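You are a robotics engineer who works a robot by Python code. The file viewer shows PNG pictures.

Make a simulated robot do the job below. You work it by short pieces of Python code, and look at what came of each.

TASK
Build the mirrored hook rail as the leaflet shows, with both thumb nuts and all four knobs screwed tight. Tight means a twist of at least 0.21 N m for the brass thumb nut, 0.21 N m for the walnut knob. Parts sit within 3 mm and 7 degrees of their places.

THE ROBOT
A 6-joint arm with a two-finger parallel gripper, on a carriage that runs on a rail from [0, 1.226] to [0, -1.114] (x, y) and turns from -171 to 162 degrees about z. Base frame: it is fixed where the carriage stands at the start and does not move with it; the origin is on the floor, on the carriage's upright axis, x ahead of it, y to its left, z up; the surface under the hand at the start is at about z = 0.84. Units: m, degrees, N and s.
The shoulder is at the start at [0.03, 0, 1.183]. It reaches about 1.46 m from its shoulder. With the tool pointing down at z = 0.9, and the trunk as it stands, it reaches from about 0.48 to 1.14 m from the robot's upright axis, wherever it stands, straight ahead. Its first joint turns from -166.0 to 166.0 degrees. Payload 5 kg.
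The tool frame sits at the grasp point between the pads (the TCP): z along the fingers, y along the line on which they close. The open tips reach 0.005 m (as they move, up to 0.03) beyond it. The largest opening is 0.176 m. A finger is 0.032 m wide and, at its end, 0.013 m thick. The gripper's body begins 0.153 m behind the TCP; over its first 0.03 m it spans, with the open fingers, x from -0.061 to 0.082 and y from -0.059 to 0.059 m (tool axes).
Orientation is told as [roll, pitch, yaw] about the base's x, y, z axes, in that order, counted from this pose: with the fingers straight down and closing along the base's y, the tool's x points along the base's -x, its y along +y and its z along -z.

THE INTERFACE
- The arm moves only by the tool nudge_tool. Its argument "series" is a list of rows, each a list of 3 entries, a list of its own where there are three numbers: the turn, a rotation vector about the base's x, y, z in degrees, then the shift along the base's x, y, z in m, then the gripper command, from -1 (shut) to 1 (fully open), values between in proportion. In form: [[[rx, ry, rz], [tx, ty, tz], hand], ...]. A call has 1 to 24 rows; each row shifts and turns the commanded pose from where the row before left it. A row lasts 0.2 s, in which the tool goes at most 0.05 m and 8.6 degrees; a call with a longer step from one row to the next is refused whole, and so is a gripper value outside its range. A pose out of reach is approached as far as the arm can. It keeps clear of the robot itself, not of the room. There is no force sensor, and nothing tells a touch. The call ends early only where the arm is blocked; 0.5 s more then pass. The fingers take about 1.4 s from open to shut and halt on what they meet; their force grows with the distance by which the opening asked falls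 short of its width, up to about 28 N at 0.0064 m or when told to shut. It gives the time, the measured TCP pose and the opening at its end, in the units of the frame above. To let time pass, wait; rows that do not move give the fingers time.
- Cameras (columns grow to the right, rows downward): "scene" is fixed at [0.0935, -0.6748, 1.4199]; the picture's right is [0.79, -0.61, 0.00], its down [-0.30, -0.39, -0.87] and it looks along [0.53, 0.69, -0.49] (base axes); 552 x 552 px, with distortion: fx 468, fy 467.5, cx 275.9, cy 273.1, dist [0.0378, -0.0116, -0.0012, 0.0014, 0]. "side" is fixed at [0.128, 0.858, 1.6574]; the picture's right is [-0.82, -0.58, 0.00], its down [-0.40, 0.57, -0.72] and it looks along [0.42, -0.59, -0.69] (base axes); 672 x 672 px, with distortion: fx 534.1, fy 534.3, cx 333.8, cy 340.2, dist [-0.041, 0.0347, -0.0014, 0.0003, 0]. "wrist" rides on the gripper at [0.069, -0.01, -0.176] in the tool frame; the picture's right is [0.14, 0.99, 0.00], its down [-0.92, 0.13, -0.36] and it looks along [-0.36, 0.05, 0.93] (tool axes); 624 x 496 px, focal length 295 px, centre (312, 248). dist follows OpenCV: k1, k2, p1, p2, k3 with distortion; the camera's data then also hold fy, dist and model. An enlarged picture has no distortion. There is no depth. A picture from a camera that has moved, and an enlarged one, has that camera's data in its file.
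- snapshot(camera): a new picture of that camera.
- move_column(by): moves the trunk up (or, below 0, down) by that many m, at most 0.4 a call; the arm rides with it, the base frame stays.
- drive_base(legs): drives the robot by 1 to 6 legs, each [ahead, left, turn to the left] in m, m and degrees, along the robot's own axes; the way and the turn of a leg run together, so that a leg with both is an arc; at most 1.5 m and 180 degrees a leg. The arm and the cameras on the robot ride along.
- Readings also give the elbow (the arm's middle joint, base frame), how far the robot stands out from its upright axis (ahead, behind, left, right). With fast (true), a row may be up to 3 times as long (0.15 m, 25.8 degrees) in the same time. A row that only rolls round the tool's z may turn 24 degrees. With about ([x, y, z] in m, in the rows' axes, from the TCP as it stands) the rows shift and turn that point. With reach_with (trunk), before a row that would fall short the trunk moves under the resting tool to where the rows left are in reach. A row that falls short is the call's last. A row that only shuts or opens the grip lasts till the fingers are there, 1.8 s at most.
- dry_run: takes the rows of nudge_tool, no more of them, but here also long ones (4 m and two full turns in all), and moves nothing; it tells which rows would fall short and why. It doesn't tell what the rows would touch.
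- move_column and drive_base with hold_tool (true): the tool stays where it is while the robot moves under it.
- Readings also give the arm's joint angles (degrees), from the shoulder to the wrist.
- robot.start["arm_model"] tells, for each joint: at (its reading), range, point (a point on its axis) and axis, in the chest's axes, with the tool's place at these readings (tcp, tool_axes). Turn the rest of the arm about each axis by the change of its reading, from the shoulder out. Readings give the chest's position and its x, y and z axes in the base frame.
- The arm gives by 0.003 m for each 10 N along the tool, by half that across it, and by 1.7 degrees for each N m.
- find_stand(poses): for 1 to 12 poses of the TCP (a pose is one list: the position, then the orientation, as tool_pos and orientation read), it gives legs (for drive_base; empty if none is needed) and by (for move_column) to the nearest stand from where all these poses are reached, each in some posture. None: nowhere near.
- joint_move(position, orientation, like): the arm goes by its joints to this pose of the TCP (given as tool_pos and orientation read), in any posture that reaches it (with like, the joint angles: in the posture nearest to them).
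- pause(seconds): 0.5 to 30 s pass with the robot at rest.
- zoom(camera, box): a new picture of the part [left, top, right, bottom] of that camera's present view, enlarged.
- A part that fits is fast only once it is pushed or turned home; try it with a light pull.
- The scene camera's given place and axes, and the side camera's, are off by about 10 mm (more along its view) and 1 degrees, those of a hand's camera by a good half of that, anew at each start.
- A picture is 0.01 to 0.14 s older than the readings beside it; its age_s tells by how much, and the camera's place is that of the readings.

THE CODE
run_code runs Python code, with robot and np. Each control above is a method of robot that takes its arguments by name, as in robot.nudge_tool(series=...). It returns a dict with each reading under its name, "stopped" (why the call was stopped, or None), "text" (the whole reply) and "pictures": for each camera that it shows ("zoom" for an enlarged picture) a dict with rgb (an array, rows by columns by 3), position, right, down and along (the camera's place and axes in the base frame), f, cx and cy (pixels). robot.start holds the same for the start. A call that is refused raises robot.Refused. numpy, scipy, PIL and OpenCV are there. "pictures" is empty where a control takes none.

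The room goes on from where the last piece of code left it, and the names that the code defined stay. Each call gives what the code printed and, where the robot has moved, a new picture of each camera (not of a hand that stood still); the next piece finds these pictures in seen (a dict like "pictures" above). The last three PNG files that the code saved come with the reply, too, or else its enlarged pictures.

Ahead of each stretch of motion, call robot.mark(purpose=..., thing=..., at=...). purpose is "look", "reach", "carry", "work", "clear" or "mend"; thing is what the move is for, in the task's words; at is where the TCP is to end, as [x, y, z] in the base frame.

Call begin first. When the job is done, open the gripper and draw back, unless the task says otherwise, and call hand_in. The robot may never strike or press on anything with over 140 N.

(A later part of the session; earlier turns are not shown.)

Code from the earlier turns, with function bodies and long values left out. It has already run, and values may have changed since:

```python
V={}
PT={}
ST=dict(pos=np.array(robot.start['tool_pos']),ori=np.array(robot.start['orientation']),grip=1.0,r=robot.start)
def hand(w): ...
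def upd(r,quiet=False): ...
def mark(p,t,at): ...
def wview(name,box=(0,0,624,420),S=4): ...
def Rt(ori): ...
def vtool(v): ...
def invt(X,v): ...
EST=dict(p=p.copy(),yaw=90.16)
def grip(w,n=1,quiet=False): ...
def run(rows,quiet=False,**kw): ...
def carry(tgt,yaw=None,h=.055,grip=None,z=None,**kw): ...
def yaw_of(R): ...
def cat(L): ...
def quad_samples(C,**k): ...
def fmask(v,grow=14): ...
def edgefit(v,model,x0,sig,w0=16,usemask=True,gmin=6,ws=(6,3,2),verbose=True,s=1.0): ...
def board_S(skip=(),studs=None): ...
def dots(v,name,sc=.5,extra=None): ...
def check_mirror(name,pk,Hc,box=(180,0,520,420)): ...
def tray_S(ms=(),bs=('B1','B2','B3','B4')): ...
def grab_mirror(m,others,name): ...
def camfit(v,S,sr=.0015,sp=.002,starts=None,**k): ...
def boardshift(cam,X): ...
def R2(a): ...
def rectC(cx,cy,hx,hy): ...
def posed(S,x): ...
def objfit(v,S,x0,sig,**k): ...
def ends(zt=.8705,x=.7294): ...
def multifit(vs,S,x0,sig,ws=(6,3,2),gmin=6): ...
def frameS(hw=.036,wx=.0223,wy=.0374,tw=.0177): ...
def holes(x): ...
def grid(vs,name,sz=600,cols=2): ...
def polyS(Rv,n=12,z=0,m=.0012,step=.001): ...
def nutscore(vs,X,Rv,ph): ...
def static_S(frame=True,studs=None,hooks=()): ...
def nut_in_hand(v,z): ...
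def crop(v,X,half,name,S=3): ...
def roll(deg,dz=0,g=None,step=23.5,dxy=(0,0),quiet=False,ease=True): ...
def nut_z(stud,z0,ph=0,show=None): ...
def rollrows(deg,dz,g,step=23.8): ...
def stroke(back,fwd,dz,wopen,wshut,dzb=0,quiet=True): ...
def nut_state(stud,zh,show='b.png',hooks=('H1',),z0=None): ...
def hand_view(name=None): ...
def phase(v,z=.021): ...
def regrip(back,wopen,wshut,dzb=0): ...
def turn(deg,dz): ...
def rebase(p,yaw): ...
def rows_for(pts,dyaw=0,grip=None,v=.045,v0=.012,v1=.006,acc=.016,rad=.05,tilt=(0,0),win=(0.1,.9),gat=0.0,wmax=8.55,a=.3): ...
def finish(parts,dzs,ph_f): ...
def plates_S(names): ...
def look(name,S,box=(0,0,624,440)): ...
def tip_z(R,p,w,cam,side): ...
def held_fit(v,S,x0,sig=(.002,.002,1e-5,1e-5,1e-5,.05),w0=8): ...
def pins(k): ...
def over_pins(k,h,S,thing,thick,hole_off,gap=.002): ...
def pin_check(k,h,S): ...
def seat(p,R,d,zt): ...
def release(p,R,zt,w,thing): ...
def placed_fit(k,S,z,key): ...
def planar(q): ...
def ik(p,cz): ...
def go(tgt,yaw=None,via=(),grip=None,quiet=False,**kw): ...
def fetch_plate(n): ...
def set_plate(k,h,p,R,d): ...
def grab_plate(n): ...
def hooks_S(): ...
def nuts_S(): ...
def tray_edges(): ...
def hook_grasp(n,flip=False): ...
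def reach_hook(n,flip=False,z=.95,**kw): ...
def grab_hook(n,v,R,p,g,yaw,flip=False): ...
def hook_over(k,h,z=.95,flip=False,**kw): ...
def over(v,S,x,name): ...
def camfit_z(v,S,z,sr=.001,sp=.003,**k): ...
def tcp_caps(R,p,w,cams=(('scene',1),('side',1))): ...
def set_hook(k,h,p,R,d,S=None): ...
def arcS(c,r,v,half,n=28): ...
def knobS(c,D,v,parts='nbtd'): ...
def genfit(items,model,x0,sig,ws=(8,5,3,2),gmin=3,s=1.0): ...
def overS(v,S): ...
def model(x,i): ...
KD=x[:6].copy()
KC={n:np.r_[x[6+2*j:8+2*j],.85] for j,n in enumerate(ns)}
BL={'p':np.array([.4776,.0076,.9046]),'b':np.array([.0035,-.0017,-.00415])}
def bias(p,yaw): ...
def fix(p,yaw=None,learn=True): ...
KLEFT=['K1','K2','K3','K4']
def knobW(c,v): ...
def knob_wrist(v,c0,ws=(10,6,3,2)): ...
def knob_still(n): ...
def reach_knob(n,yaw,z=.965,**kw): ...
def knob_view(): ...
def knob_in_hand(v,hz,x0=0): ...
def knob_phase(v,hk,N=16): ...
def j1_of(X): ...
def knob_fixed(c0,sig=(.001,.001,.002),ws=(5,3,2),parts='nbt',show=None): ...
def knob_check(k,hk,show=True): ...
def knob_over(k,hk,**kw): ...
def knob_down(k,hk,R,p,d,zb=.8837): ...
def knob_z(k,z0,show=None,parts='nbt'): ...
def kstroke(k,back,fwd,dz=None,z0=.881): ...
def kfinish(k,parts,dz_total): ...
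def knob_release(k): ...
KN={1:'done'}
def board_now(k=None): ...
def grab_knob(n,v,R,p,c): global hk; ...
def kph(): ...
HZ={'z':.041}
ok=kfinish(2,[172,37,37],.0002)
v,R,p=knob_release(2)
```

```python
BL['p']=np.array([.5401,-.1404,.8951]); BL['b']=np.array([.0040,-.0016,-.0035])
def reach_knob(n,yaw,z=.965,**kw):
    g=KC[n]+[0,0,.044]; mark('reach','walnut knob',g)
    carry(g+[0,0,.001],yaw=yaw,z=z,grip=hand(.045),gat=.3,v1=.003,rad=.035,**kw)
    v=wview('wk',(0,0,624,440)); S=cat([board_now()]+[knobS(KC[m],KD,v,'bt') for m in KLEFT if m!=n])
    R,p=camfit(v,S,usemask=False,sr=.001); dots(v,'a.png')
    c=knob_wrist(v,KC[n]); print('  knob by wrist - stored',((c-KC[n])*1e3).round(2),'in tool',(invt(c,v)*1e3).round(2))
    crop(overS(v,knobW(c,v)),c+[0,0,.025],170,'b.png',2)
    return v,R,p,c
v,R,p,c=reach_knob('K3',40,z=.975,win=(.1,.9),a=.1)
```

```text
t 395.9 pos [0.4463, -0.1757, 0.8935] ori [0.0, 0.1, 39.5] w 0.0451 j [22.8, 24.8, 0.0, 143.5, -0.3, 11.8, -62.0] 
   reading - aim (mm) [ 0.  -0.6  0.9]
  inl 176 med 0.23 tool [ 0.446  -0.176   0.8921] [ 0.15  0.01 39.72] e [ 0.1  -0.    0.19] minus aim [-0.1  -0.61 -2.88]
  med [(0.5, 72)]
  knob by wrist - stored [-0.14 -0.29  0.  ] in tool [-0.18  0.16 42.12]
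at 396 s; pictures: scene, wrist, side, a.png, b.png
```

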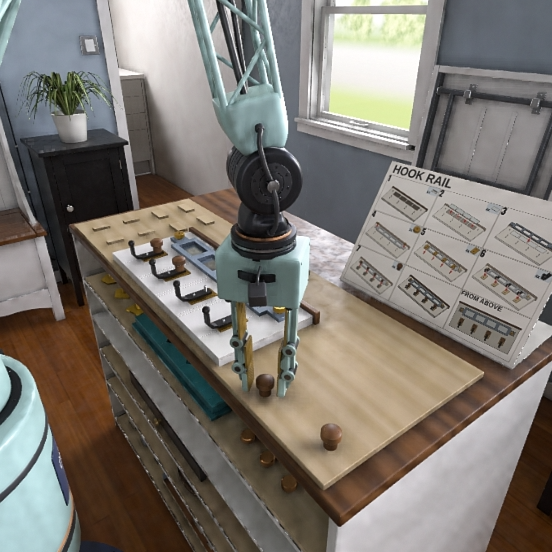

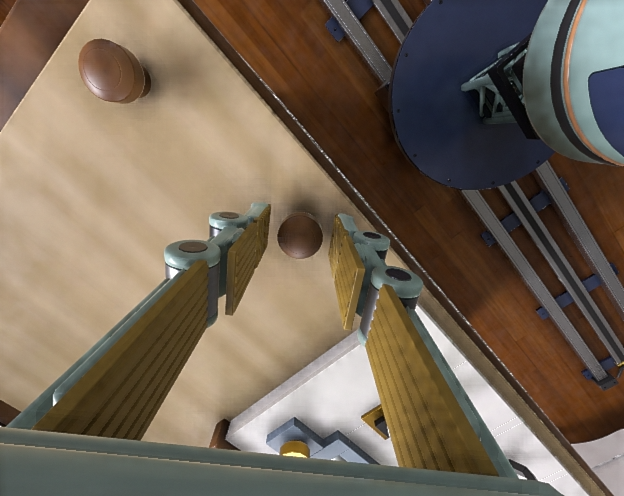

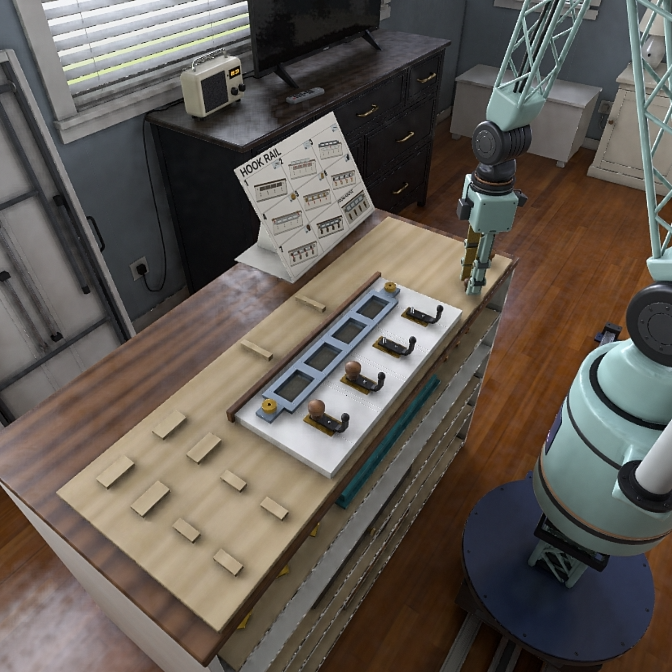

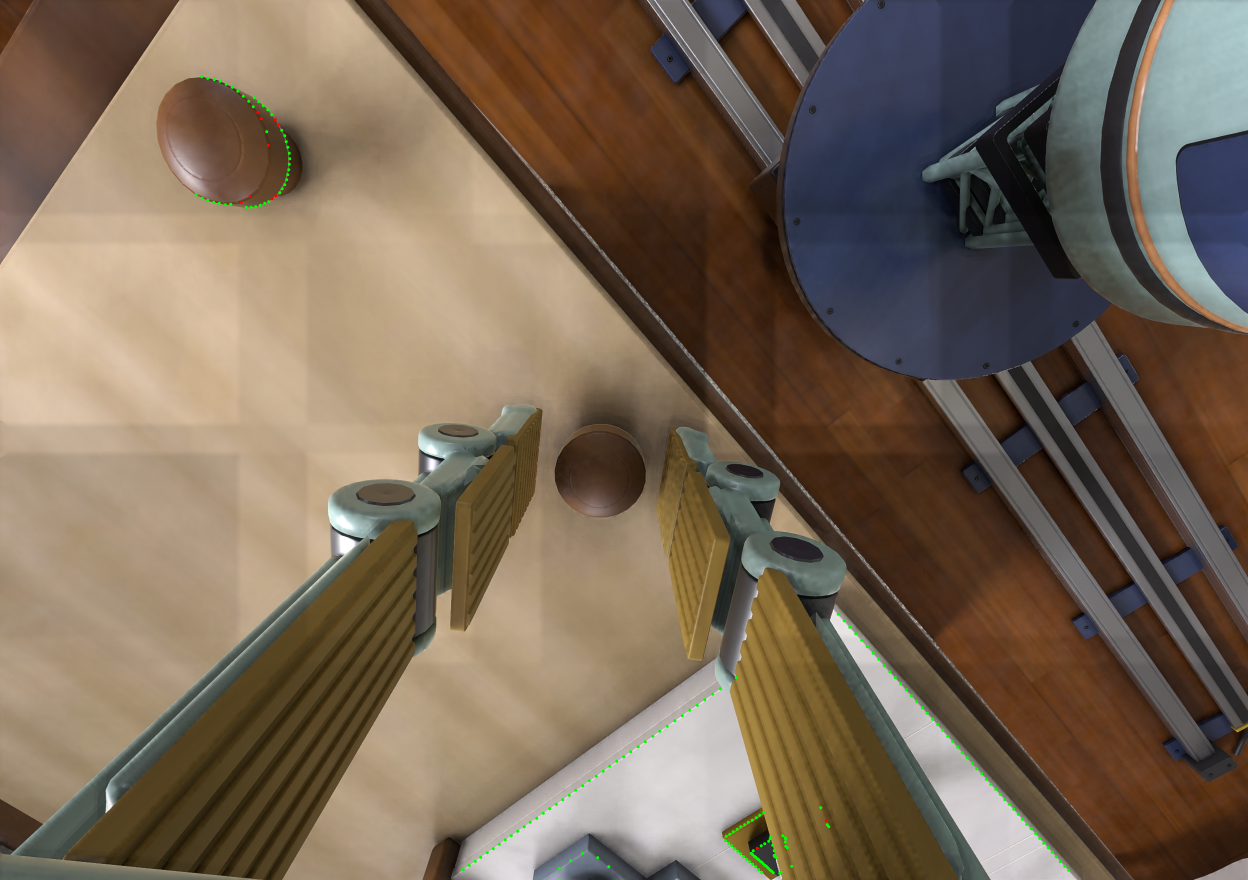

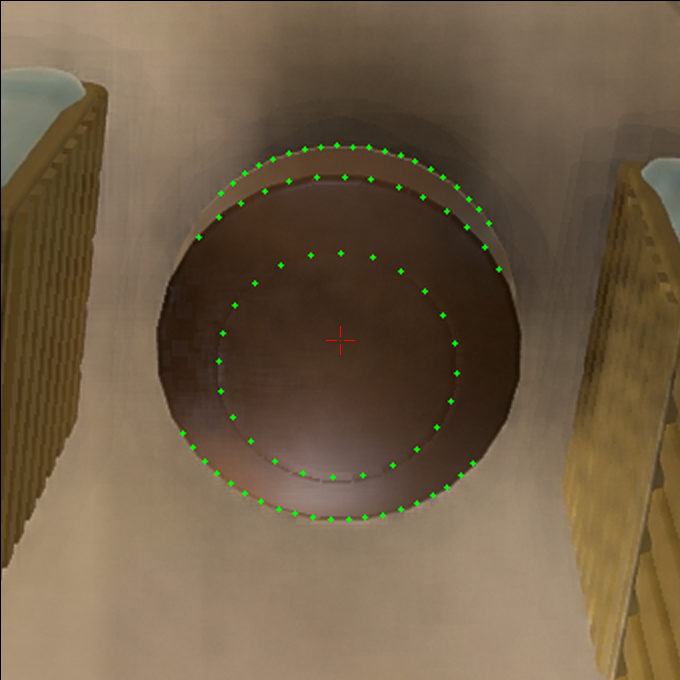

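```python
hk=grab_knob('K3',v,R,p,c)
BL['b']=BL['b']+np.array([-.0002,-.0003,0])
v,R,p,d=knob_over(3,hk,win=(.08,.9),a=.15)
```

```text
bias [ 3.87 -2.36 -6.34]
t 396.6 pos [0.4461, -0.1756, 0.8935] ori [0.0, 0.1, 39.5] w 0.0304 j [22.8, 24.8, 0.0, 143.5, -0.4, 11.8, -62.0] 
  inl 146 med 0.18 tool [ 0.4457 -0.1759  0.8919] [ 0.21 -0.04 39.7 ] e [0.18 0.   0.17] minus aim [-0.24  0.13 -0.25]
  med [(0.61, 75)]
  in hand [-0.42 -0.05 41.88]
t 401.7 pos [0.5077, 0.128, 0.9411] ori [0.1, 0.0, 179.0] w 0.0304 j [-15.0, 21.6, 0.0, 136.9, -0.4, 21.5, -163.7] 
   reading - aim (mm) [0.6 1.7 2.9]
  inl 638 med 0.56 tool [0.5076 0.1277 0.9387] [  0.05  -0.03 179.14] e [ 0.11  0.02 -0.02] minus aim [0.4  0.3  0.82]
  med [(0.6, 72)]
  in hand [-0.29 -0.13 41.88] knob foot - stud top [0.51 0.35 3.82]
  med [(0.47, 56), (0.69, 44)]
  fixed cams - wrist [ 0.06  0.07 -0.02]
at 402 s; pictures: scene, wrist, side, a.png, b.png
```

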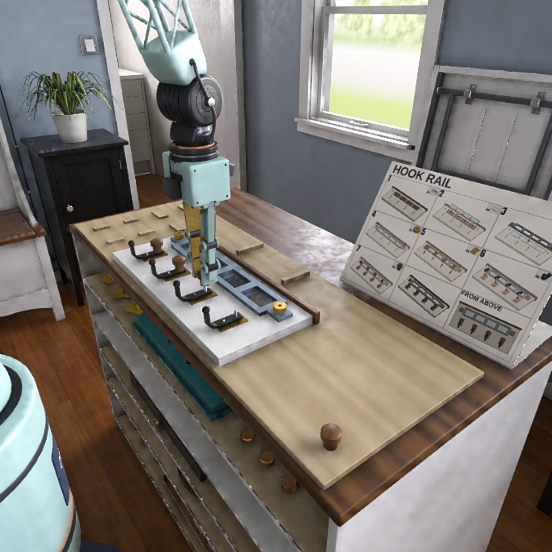

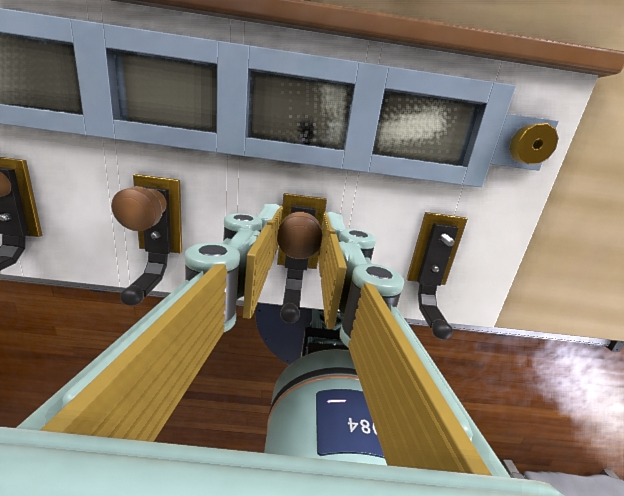

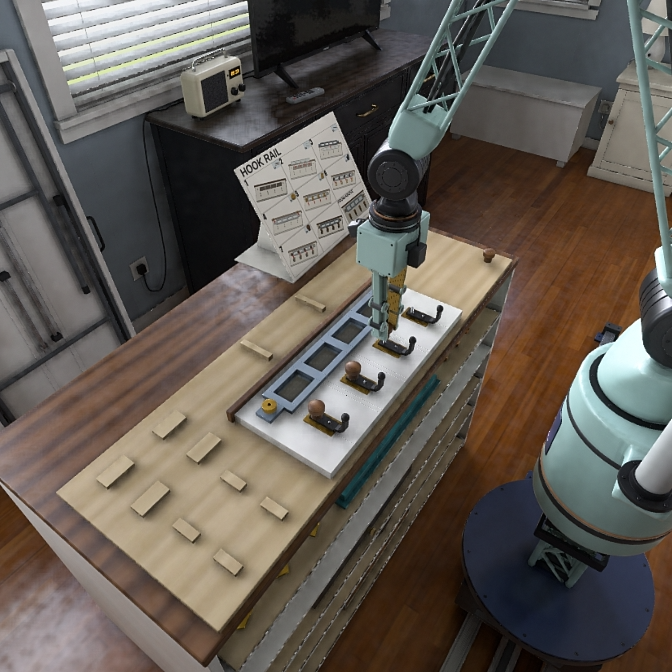

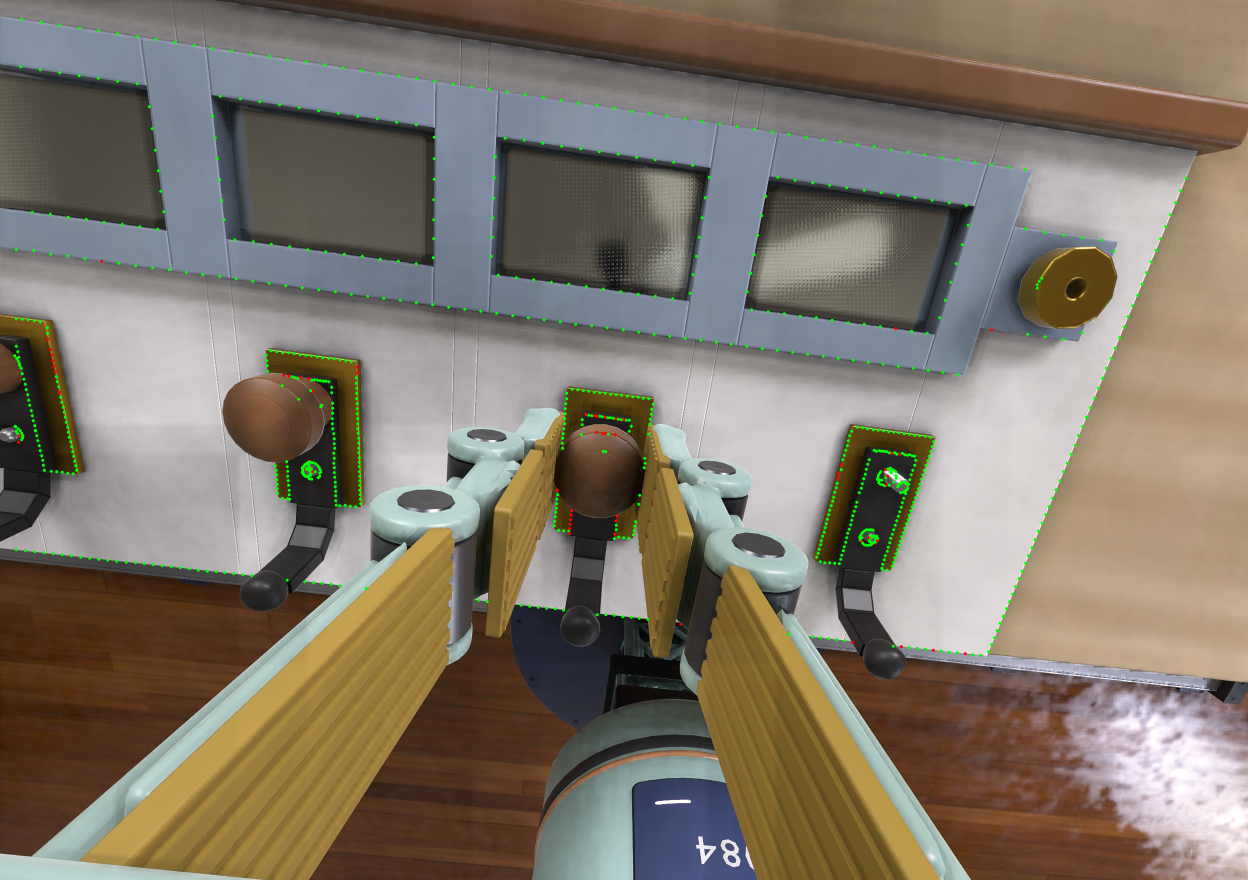

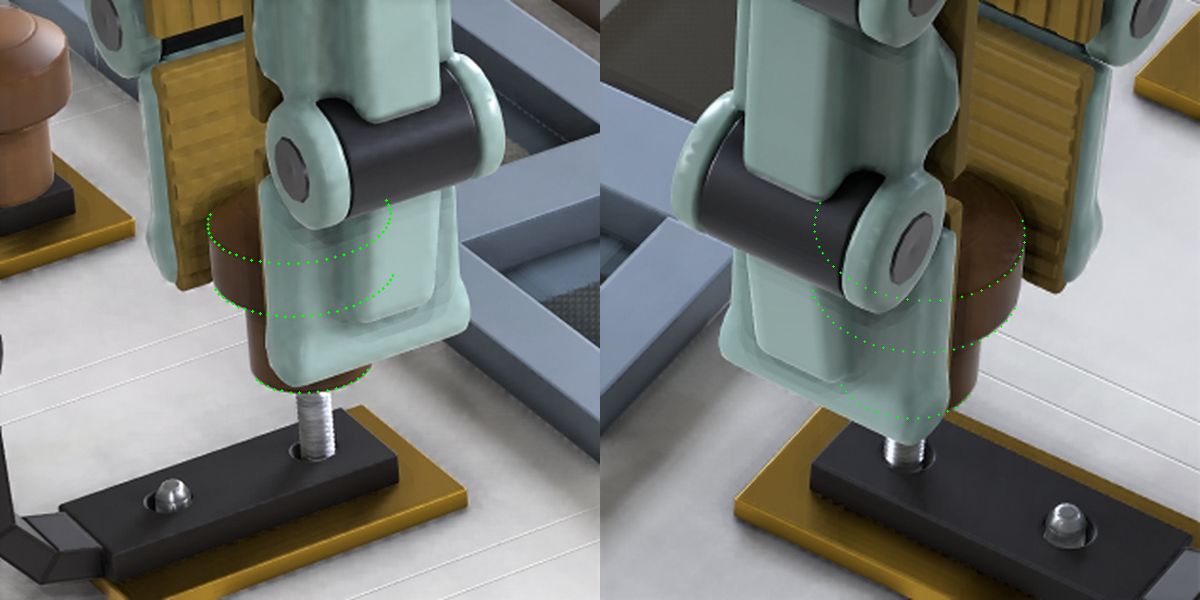

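```python
k=3; T=PT['T3t']
v,R,p,d=knob_down(k,hk,R,p,d,zb=.8830)
assert d[2]<-.0082 and np.abs(d[:2]).max()<.001
fix(p,yaw_of(R),learn=False); HZ['z']=hk[2]
mark('work','walnut knob',np.r_[T[:2],.8797+hk[2]])
a=kph(); r=turn(332,-.0010); upd(r); print(a,kph(),HZ)
knob_z(k,.883,'b.png')
```

```text
bias [ 4.37 -0.99 -5.82]
t 403.2 pos [0.5067, 0.1267, 0.9275] ori [0.0, 0.0, 179.1] w 0.0304 j [-14.8, 22.8, 0.0, 137.6, -0.1, 19.6, -164.1] 
   reading - aim (mm) [-0.4 -0.6  2.6]
  inl 606 med 0.56 tool [0.5072 0.1271 0.9258] [ -0.11   0.01 179.16] e [ 0.19 -0.01 -0.01] minus aim [ 0.11 -0.23  0.96]
  med [(0.71, 71)]
  in hand [-0.21 -0.13 41.88] knob foot - stud top [ 0.22 -0.12 -9.04]
  med [(0.46, 57), (0.68, 46)]
  fixed cams - wrist [-0.2  -0.04 -0.06] gap to hook 4.19
  med [(0.38, 71)]
t 407.5 pos [0.5077, 0.127, 0.9259] ori [0.1, 0.0, -152.9] w 0.0304 j [-14.8, 23.0, 0.0, 137.5, 0.1, 19.5, 167.7] 
  med [(0.38, 77)]
-7.25 -6.5 {'z': np.float64(0.040532171906620174)}
  gap to hook (mm): scene 3.2 side 1.7 both 3.2
at 407 s; pictures: scene, wrist, side, b.png
```

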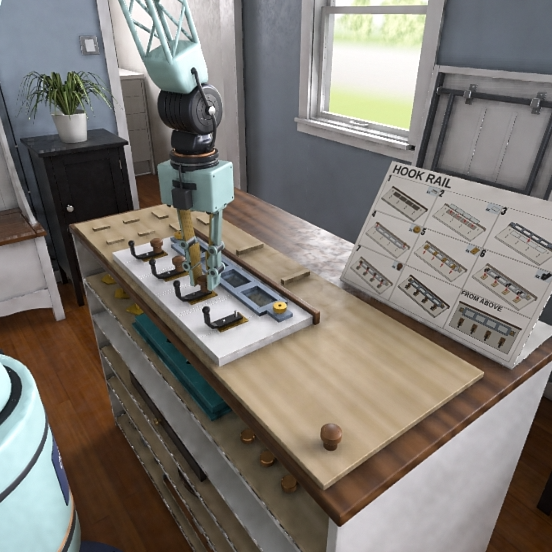

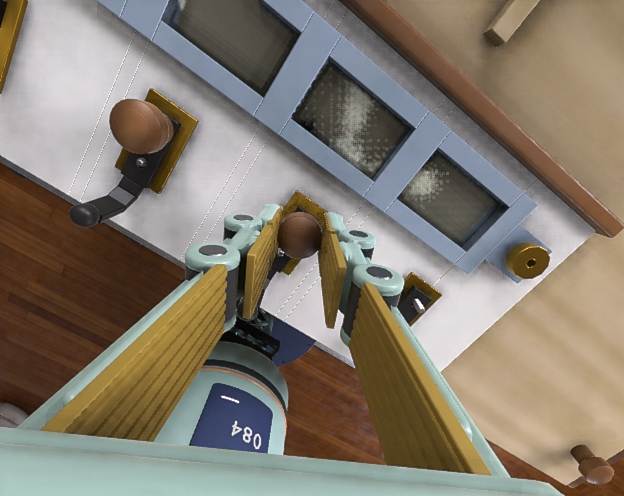

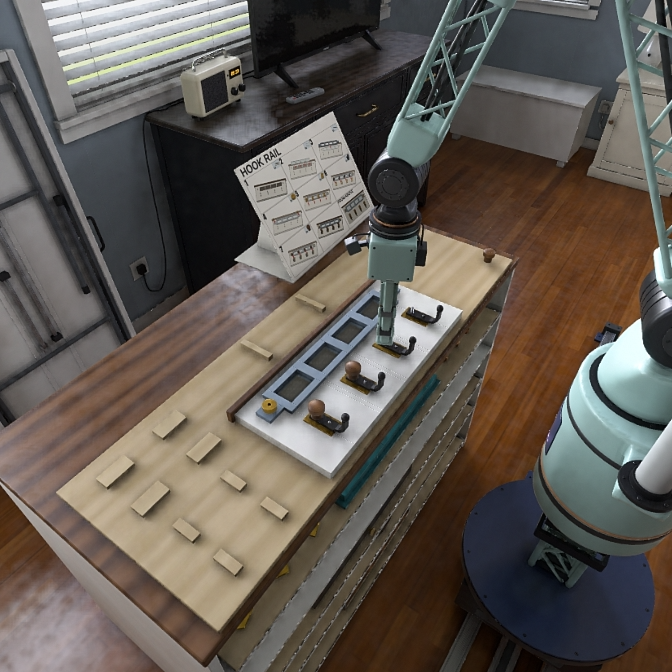

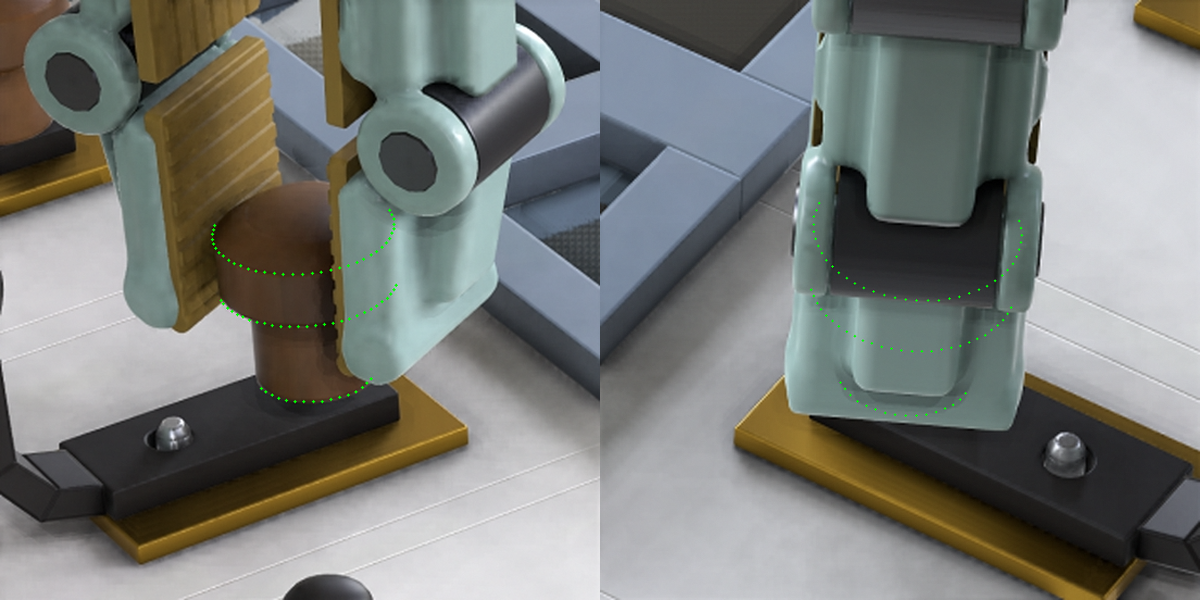

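```python
def lag(k):
    v,R,p=look('wl',board_now(k)); l=(yaw_of(R)-EST['yaw']+180)%360-180; print('   wrist lag %.2f deg'%l); return l,p
def kstroke(k,back,fwd,dz=-.0009,dzb=.001,z0=.881):
    regrip(back,.039,.021,dzb); a=kph(); w0=ST['r']['grip_width']
    r=turn(fwd,dz); b=kph(); l,p=lag(k); EST['p'][2]=p[2]
    print('t',r['time_s'],'w',w0,r['grip_width'],'j7',r['joint angles'][-1],'phase',a,b,'depth %.1f'%(HZ['z']*1e3),r['stopped']); return knob_z(k,z0,'b.png'),a,b
lag(3)
for i in range(3):
    z,a,b=kstroke(3,337,337)
    assert abs((a-b+7.5)%15-7.5)<1.5 or i==2
```

```text
inl 492 med 0.48 tool [0.5073 0.1273 0.9248] [  -0.16   -0.1  -152.82] e [0.11 0.16 0.09] minus aim [ 0.11  0.2  -0.02]
   wrist lag 0.02 deg
  med [(0.39, 73)]
  med [(0.4, 75)]
  inl 477 med 0.41 tool [0.5074 0.1274 0.9235] [  -0.1    -0.26 -152.77] e [ 0.08  0.05 -0.04] minus aim [ 0.2   0.29 -1.48]
   wrist lag 0.07 deg
t 417.5 w 0.0304 0.0304 j7 167.9 phase 1.25 1.25 depth 40.2 None
  gap to hook (mm): scene 2.4 side -0.1 both 2.4
  med [(0.4, 73)]
  med [(0.3, 76)]
  inl 466 med 0.46 tool [0.5071 0.1272 0.9231] [  -0.09   -0.27 -152.71] e [0.11 0.17 0.11] minus aim [-0.12  0.1  -0.46]
   wrist lag 0.13 deg
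t 427.8 w 0.0308 0.0308 j7 168.0 phase -5.75 -5.75 depth 40.6 None
  gap to hook (mm): scene 1.3 side -0.3 both 1.3
  med [(0.38, 72)]
  med [(0.39, 76)]
  inl 484 med 0.41 tool [0.5074 0.1273 0.9237] [   0.05   -0.24 -152.76] e [0.07 0.26 0.07] minus aim [0.14 0.26 0.49]
   wrist lag 0.08 deg
t 437.7 w 0.0308 0.0308 j7 168.5 phase 2.5 2.5 depth 42.3 None
  gap to hook (mm): scene 0.3 side 0.1 both 0.3
at 438 s; pictures: scene, wrist, side, b.png
```

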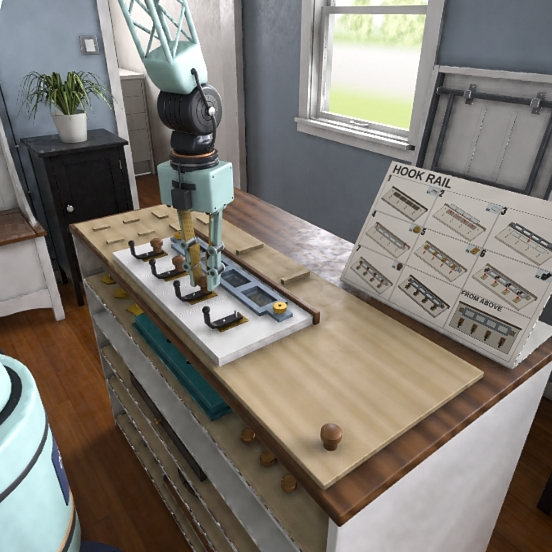

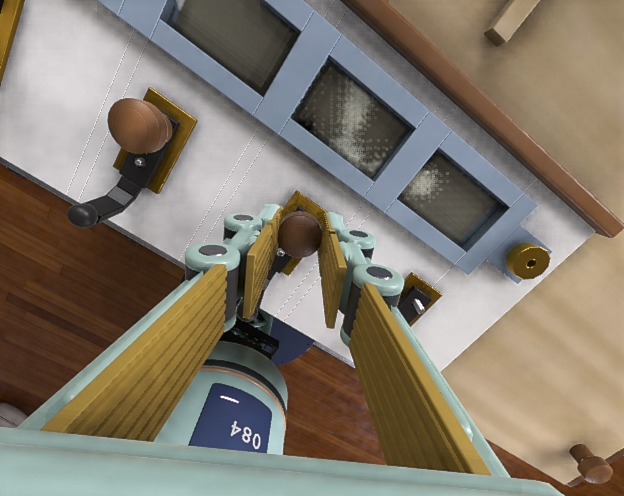

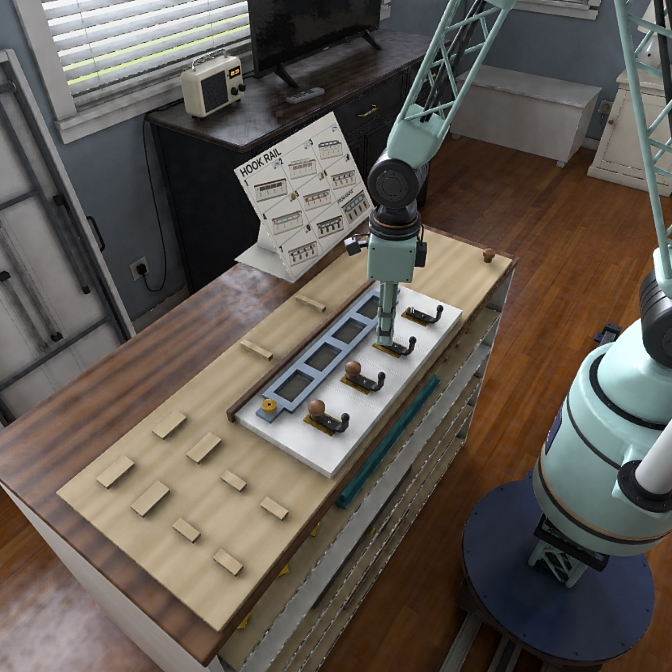

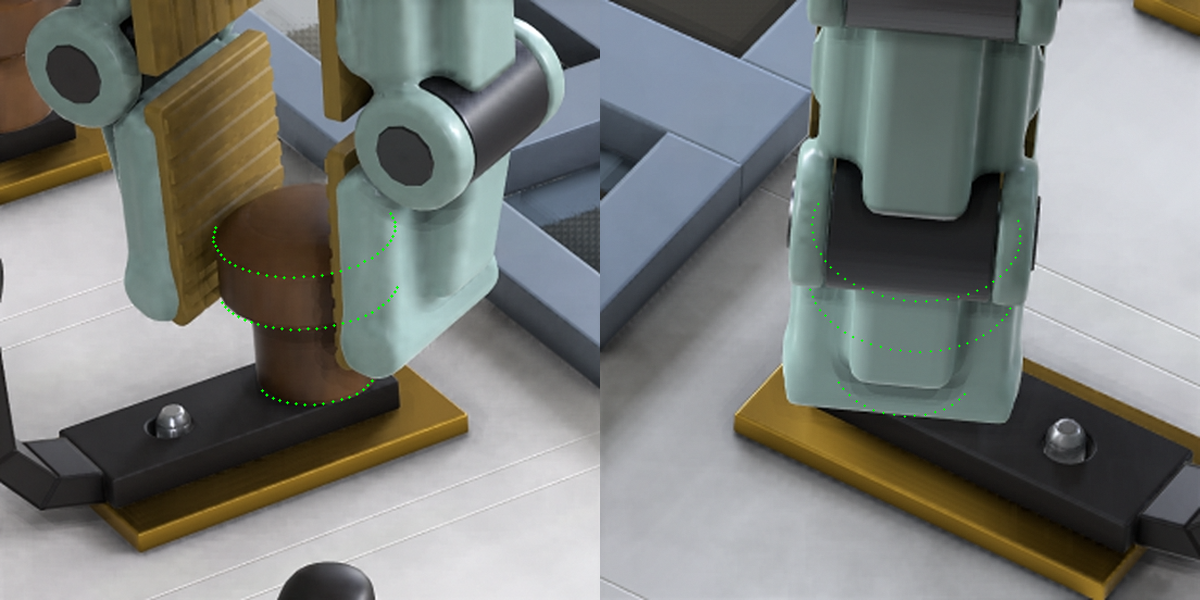

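```python
def turn_ease(deg,dz=0):
    tail=[10,5,2.5,1.0]; rest=deg-sum(tail); n=int(np.ceil(rest/23.8+.5)); w=np.ones(n); w[0]=.5; w=w/w.sum()*rest
    ds=list(w)+tail; r=run([[[0,0,float(-a)],[0,0,float(dz*a/deg)],ST['grip']] for a in ds],True); EST['yaw']-=deg; EST['p']=EST['p']+[0,0,dz]; return r
def kfinish(k,parts,dz_total):
    ph0=kph(); print('start',ST['r']['grip_width'],ph0); left=dz_total
    for d_ in parts:
        dz=min(left,d_/360*.001); left-=dz
        r=turn_ease(d_,-dz); ph=kph(); l,p=lag(k)
        still=abs((ph-ph0-d_+7.5)%15-7.5)<1.6; free=abs((ph-ph0+7.5)%15-7.5)<1.2
        print(r['time_s'],'turned',d_,'w',r['grip_width'],'yaw',r['orientation'][2],'j7',r['joint angles'][-1],'phase',ph,'STILL' if still else 'free' if free else 'slipped in part','twist ~%.2f N m'%((l-.08)/1.7),r['stopped']); ph0=ph
        if still and d_<60: return True
    return False
regrip(240,.039,.021)
ok=kfinish(3,[157,37,37],.0003); print(ok,HZ); knob_z(3,.881,'b.png')
```

```text
med [(0.38, 73)]
start 0.0308 2.0
  med [(0.23, 74)]
  inl 463 med 0.41 tool [0.5069 0.1275 0.9231] [ -0.13  -0.03 -69.5 ] e [0.01 0.22 0.06] minus aim [-0.29  0.39 -0.26]
   wrist lag 0.34 deg
444.9 turned 157 w 0.0308 yaw -69.6 j7 84.9 phase -3.75 slipped in part twist ~0.15 N m None
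  med [(0.37, 76)]
  inl 472 med 0.47 tool [0.5072 0.1277 0.9229] [  -0.19   -0.11 -106.08] e [0.06 0.06 0.08] minus aim [-0.03  0.61 -0.54]
   wrist lag 0.76 deg
446.3 turned 37 w 0.0308 yaw -106.3 j7 121.4 phase 2.25 STILL twist ~0.40 N m None
True {'z': np.float64(0.041939123939154256)}
  gap to hook (mm): scene -0.1 side 0.3 both 0.2
at 446 s; pictures: scene, wrist, side, b.png
```

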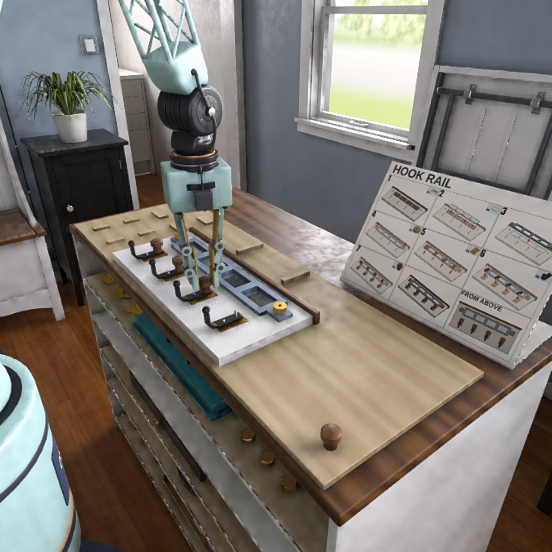

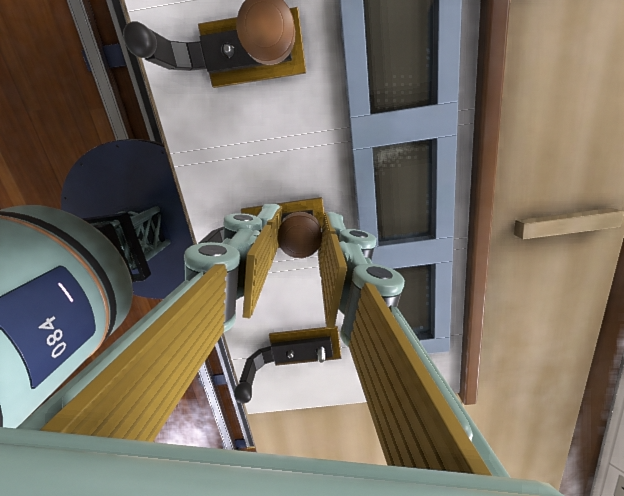

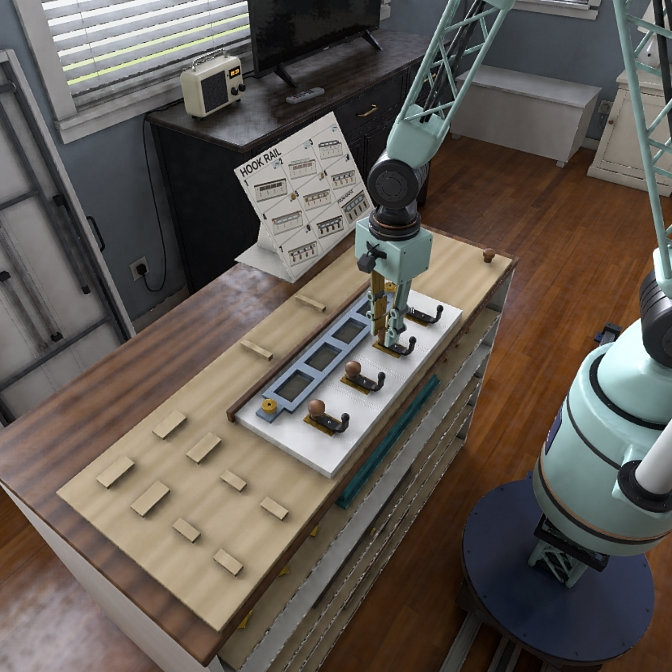

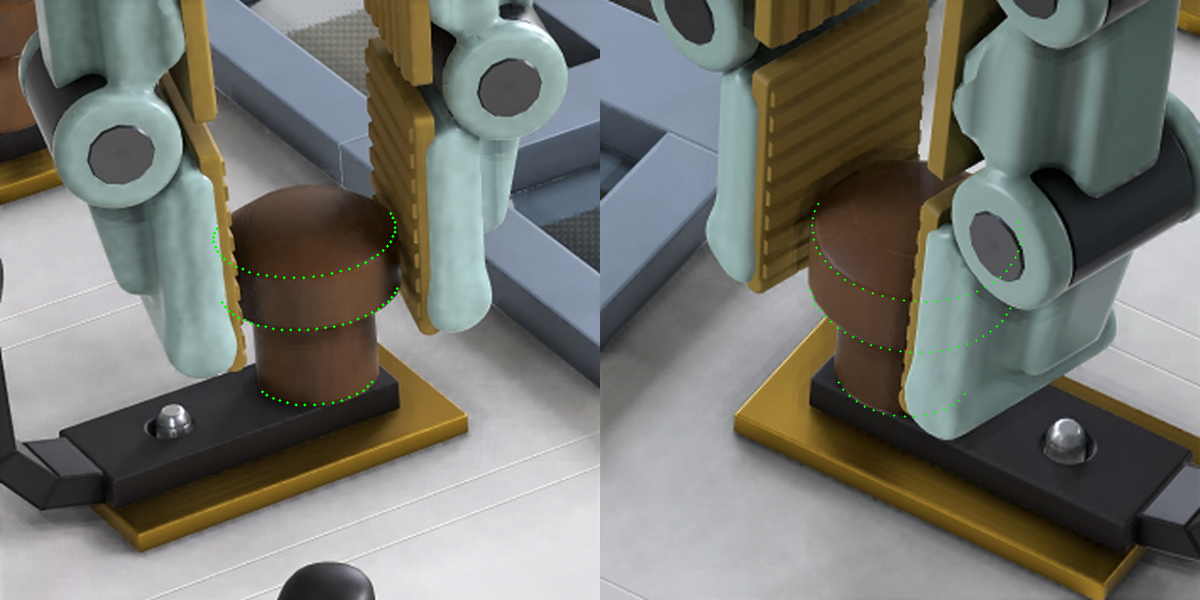

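```python
v,R,p=knob_release(3); KN[3]='done'
x=knob_still('K4'); assert np.abs(x-KC['K4'][:2]).max()<.001
n='K4'; g=KC[n]+[0,0,.044]; mark('reach','walnut knob',g)
carry(g+[0,0,.001],yaw=30,z=.975,grip=hand(.045),v1=.003,rad=.035,win=(.1,.9),a=.1)
v=wview('wk',(0,0,624,440))
z=tcp_caps(Rt([0,0,30]),EST['p'],.045,cams=(('scene',1),)); print('tcp z',z)
R,p=camfit_z(v,knobW(KC[n],v),z,gmin=1.2); c=knob_wrist(v,KC[n]); print('in tool',(invt(c,v)*1e3).round(2))
crop(overS(v,knobW(c,v)),c+[0,0,.025],170,'b.png',2)
```

```text
inl 482 med 0.45 tool [0.5072 0.1277 0.9229] [  -0.19   -0.12 -106.08] e [0.06 0.06 0.07] minus aim [-0.03  0.65 -0.5 ]
  inl 478 med 0.43 tool [0.507  0.1273 0.9228] [  -0.18    0.05 -106.84] e [0.17 0.18 0.02] minus aim [-0.19  0.2  -0.57]
  spring-back 0.754 deg = 0.44 N m; readings [0.0, 0.0, -106.3] [-0.1, 0.0, -106.8]
  bias [ 4.29 -1.02 -6.88]
  med [(0.57, 98)]
   K4 moved [0.03 0.03]
t 451.9 pos [0.4578, -0.3186, 0.8959] ori [0.0, 0.0, 29.9] w 0.0453 j [36.5, 27.7, 0.0, 133.8, -0.1, 18.5, -66.3] 
   reading - aim (mm) [-1.5 -0.7  1.3]
    p1 [169. 262.] tool [ 17.1  43.8 -65.1] z 0.9601
    m1 [900. 477.] tool [ 17.1 -40.4 -64.8] z 0.9598
    p2 [167. 587.] tool [ 17.1  42.6 -14.9] z 0.9099
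    m2 [849. 802.] tool [ 17.1 -39.1 -14.6] z 0.9096
tcp z 0.8948692952098343
  med 0.41 tool [ 0.458  -0.3188  0.8949] yaw 29.88
  med [(0.42, 71)]
in tool [-0.2  -1.42 44.86]
at 452 s; pictures: scene, wrist, side, b.png
```

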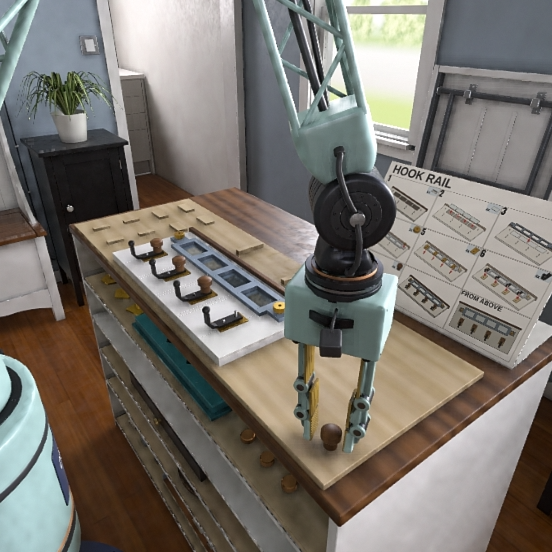

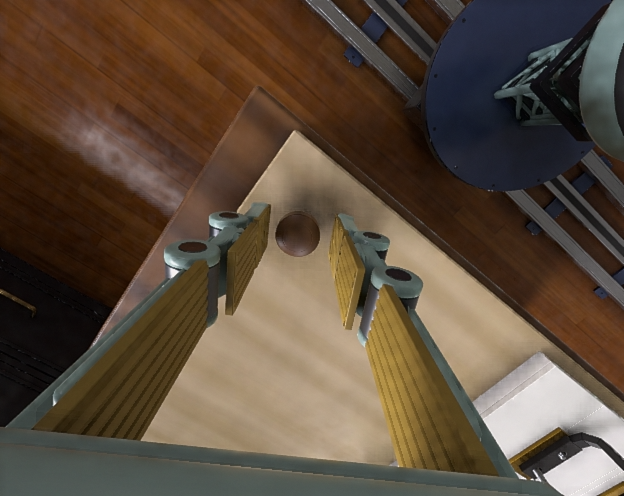

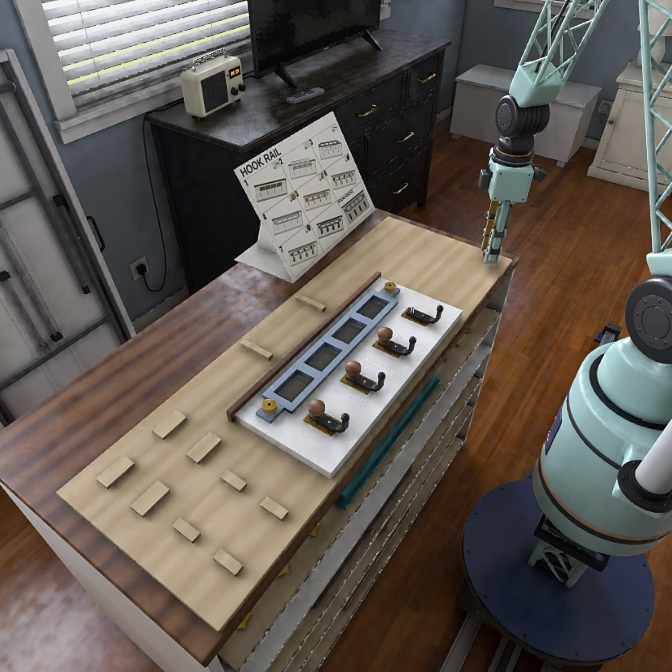

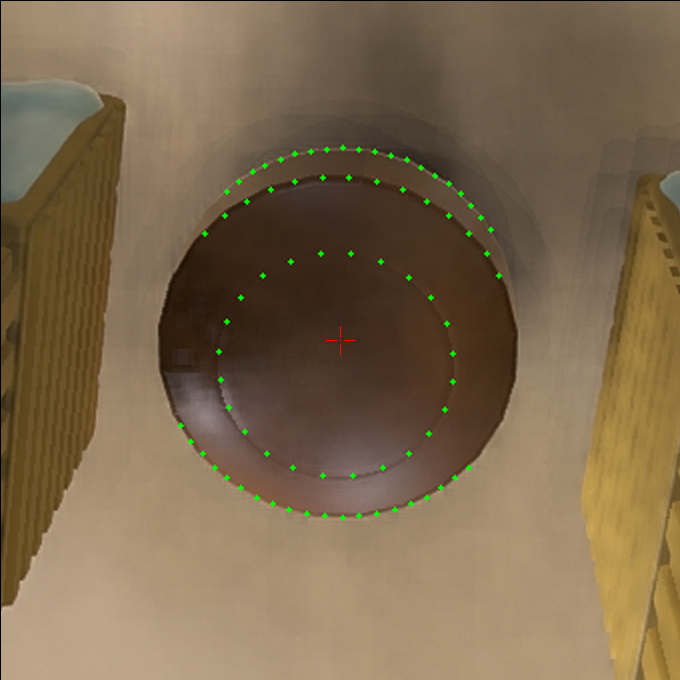

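```python
fix(p,yaw_of(R)); t=np.r_[c[:2],.8942]
go(t,grip=hand(.038),v0=.002,v1=.002,quiet=True)
r=grip(.021); assert abs(r['grip_width']-.0307)<.0015
z=tcp_caps(Rt([0,0,30]),EST['p'],r['grip_width'],cams=(('scene',1),)); print('tcp z',z)
hk,_=knob_in_hand(knob_view(),z-.85); print('  in hand',(hk*1e3).round(2)); KLEFT.remove('K4')
BL['p']=np.array([.507,.1273,.9228]); BL['b']=np.array([.0042,-.0010,-.0063])
v,R,p,d=knob_over(4,hk,win=(.08,.9),a=.15)
```

```text
bias [ 2.94 -1.88 -6.58]
t 453.3 pos [0.4616, -0.3211, 0.8956] ori [0.0, 0.0, 29.9] w 0.0304 j [36.7, 27.9, 0.0, 133.5, -0.1, 18.6, -66.4] 
    p1 [255. 290.] tool [ 17.1  33.4 -65.5] z 0.9597
    m1 [848. 464.] tool [ 17.1 -34.6 -65.2] z 0.9594
    p2 [251. 616.] tool [ 17.1  32.2 -15.3] z 0.9095
    m2 [799. 789.] tool [ 17.1 -33.4 -15. ] z 0.9092
tcp z 0.8944341062346644
  med [(0.66, 72)]
  in hand [-0.57  0.01 44.43]
t 458.3 pos [0.5079, 0.0067, 0.9398] ori [-0.1, 0.1, 165.3] w 0.0304 j [-0.8, 20.6, 0.0, 139.0, -0.1, 20.3, -164.3] 
   reading - aim (mm) [ 1.8  0.1 -0.2]
  inl 488 med 0.43 tool [0.5069 0.0069 0.9391] [ -0.12   0.01 165.34] e [0.18 0.02 0.05] minus aim [-0.31 -0.03 -1.31]
  med [(0.51, 73)]
  in hand [-0.5  -0.1  44.43] knob foot - stud top [-0.18  0.13  1.69]
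  med [(0.46, 45), (0.53, 57)]
  fixed cams - wrist [-0.36  0.08  0.55]
at 458 s; pictures: scene, wrist, side, a.png, b.png
```

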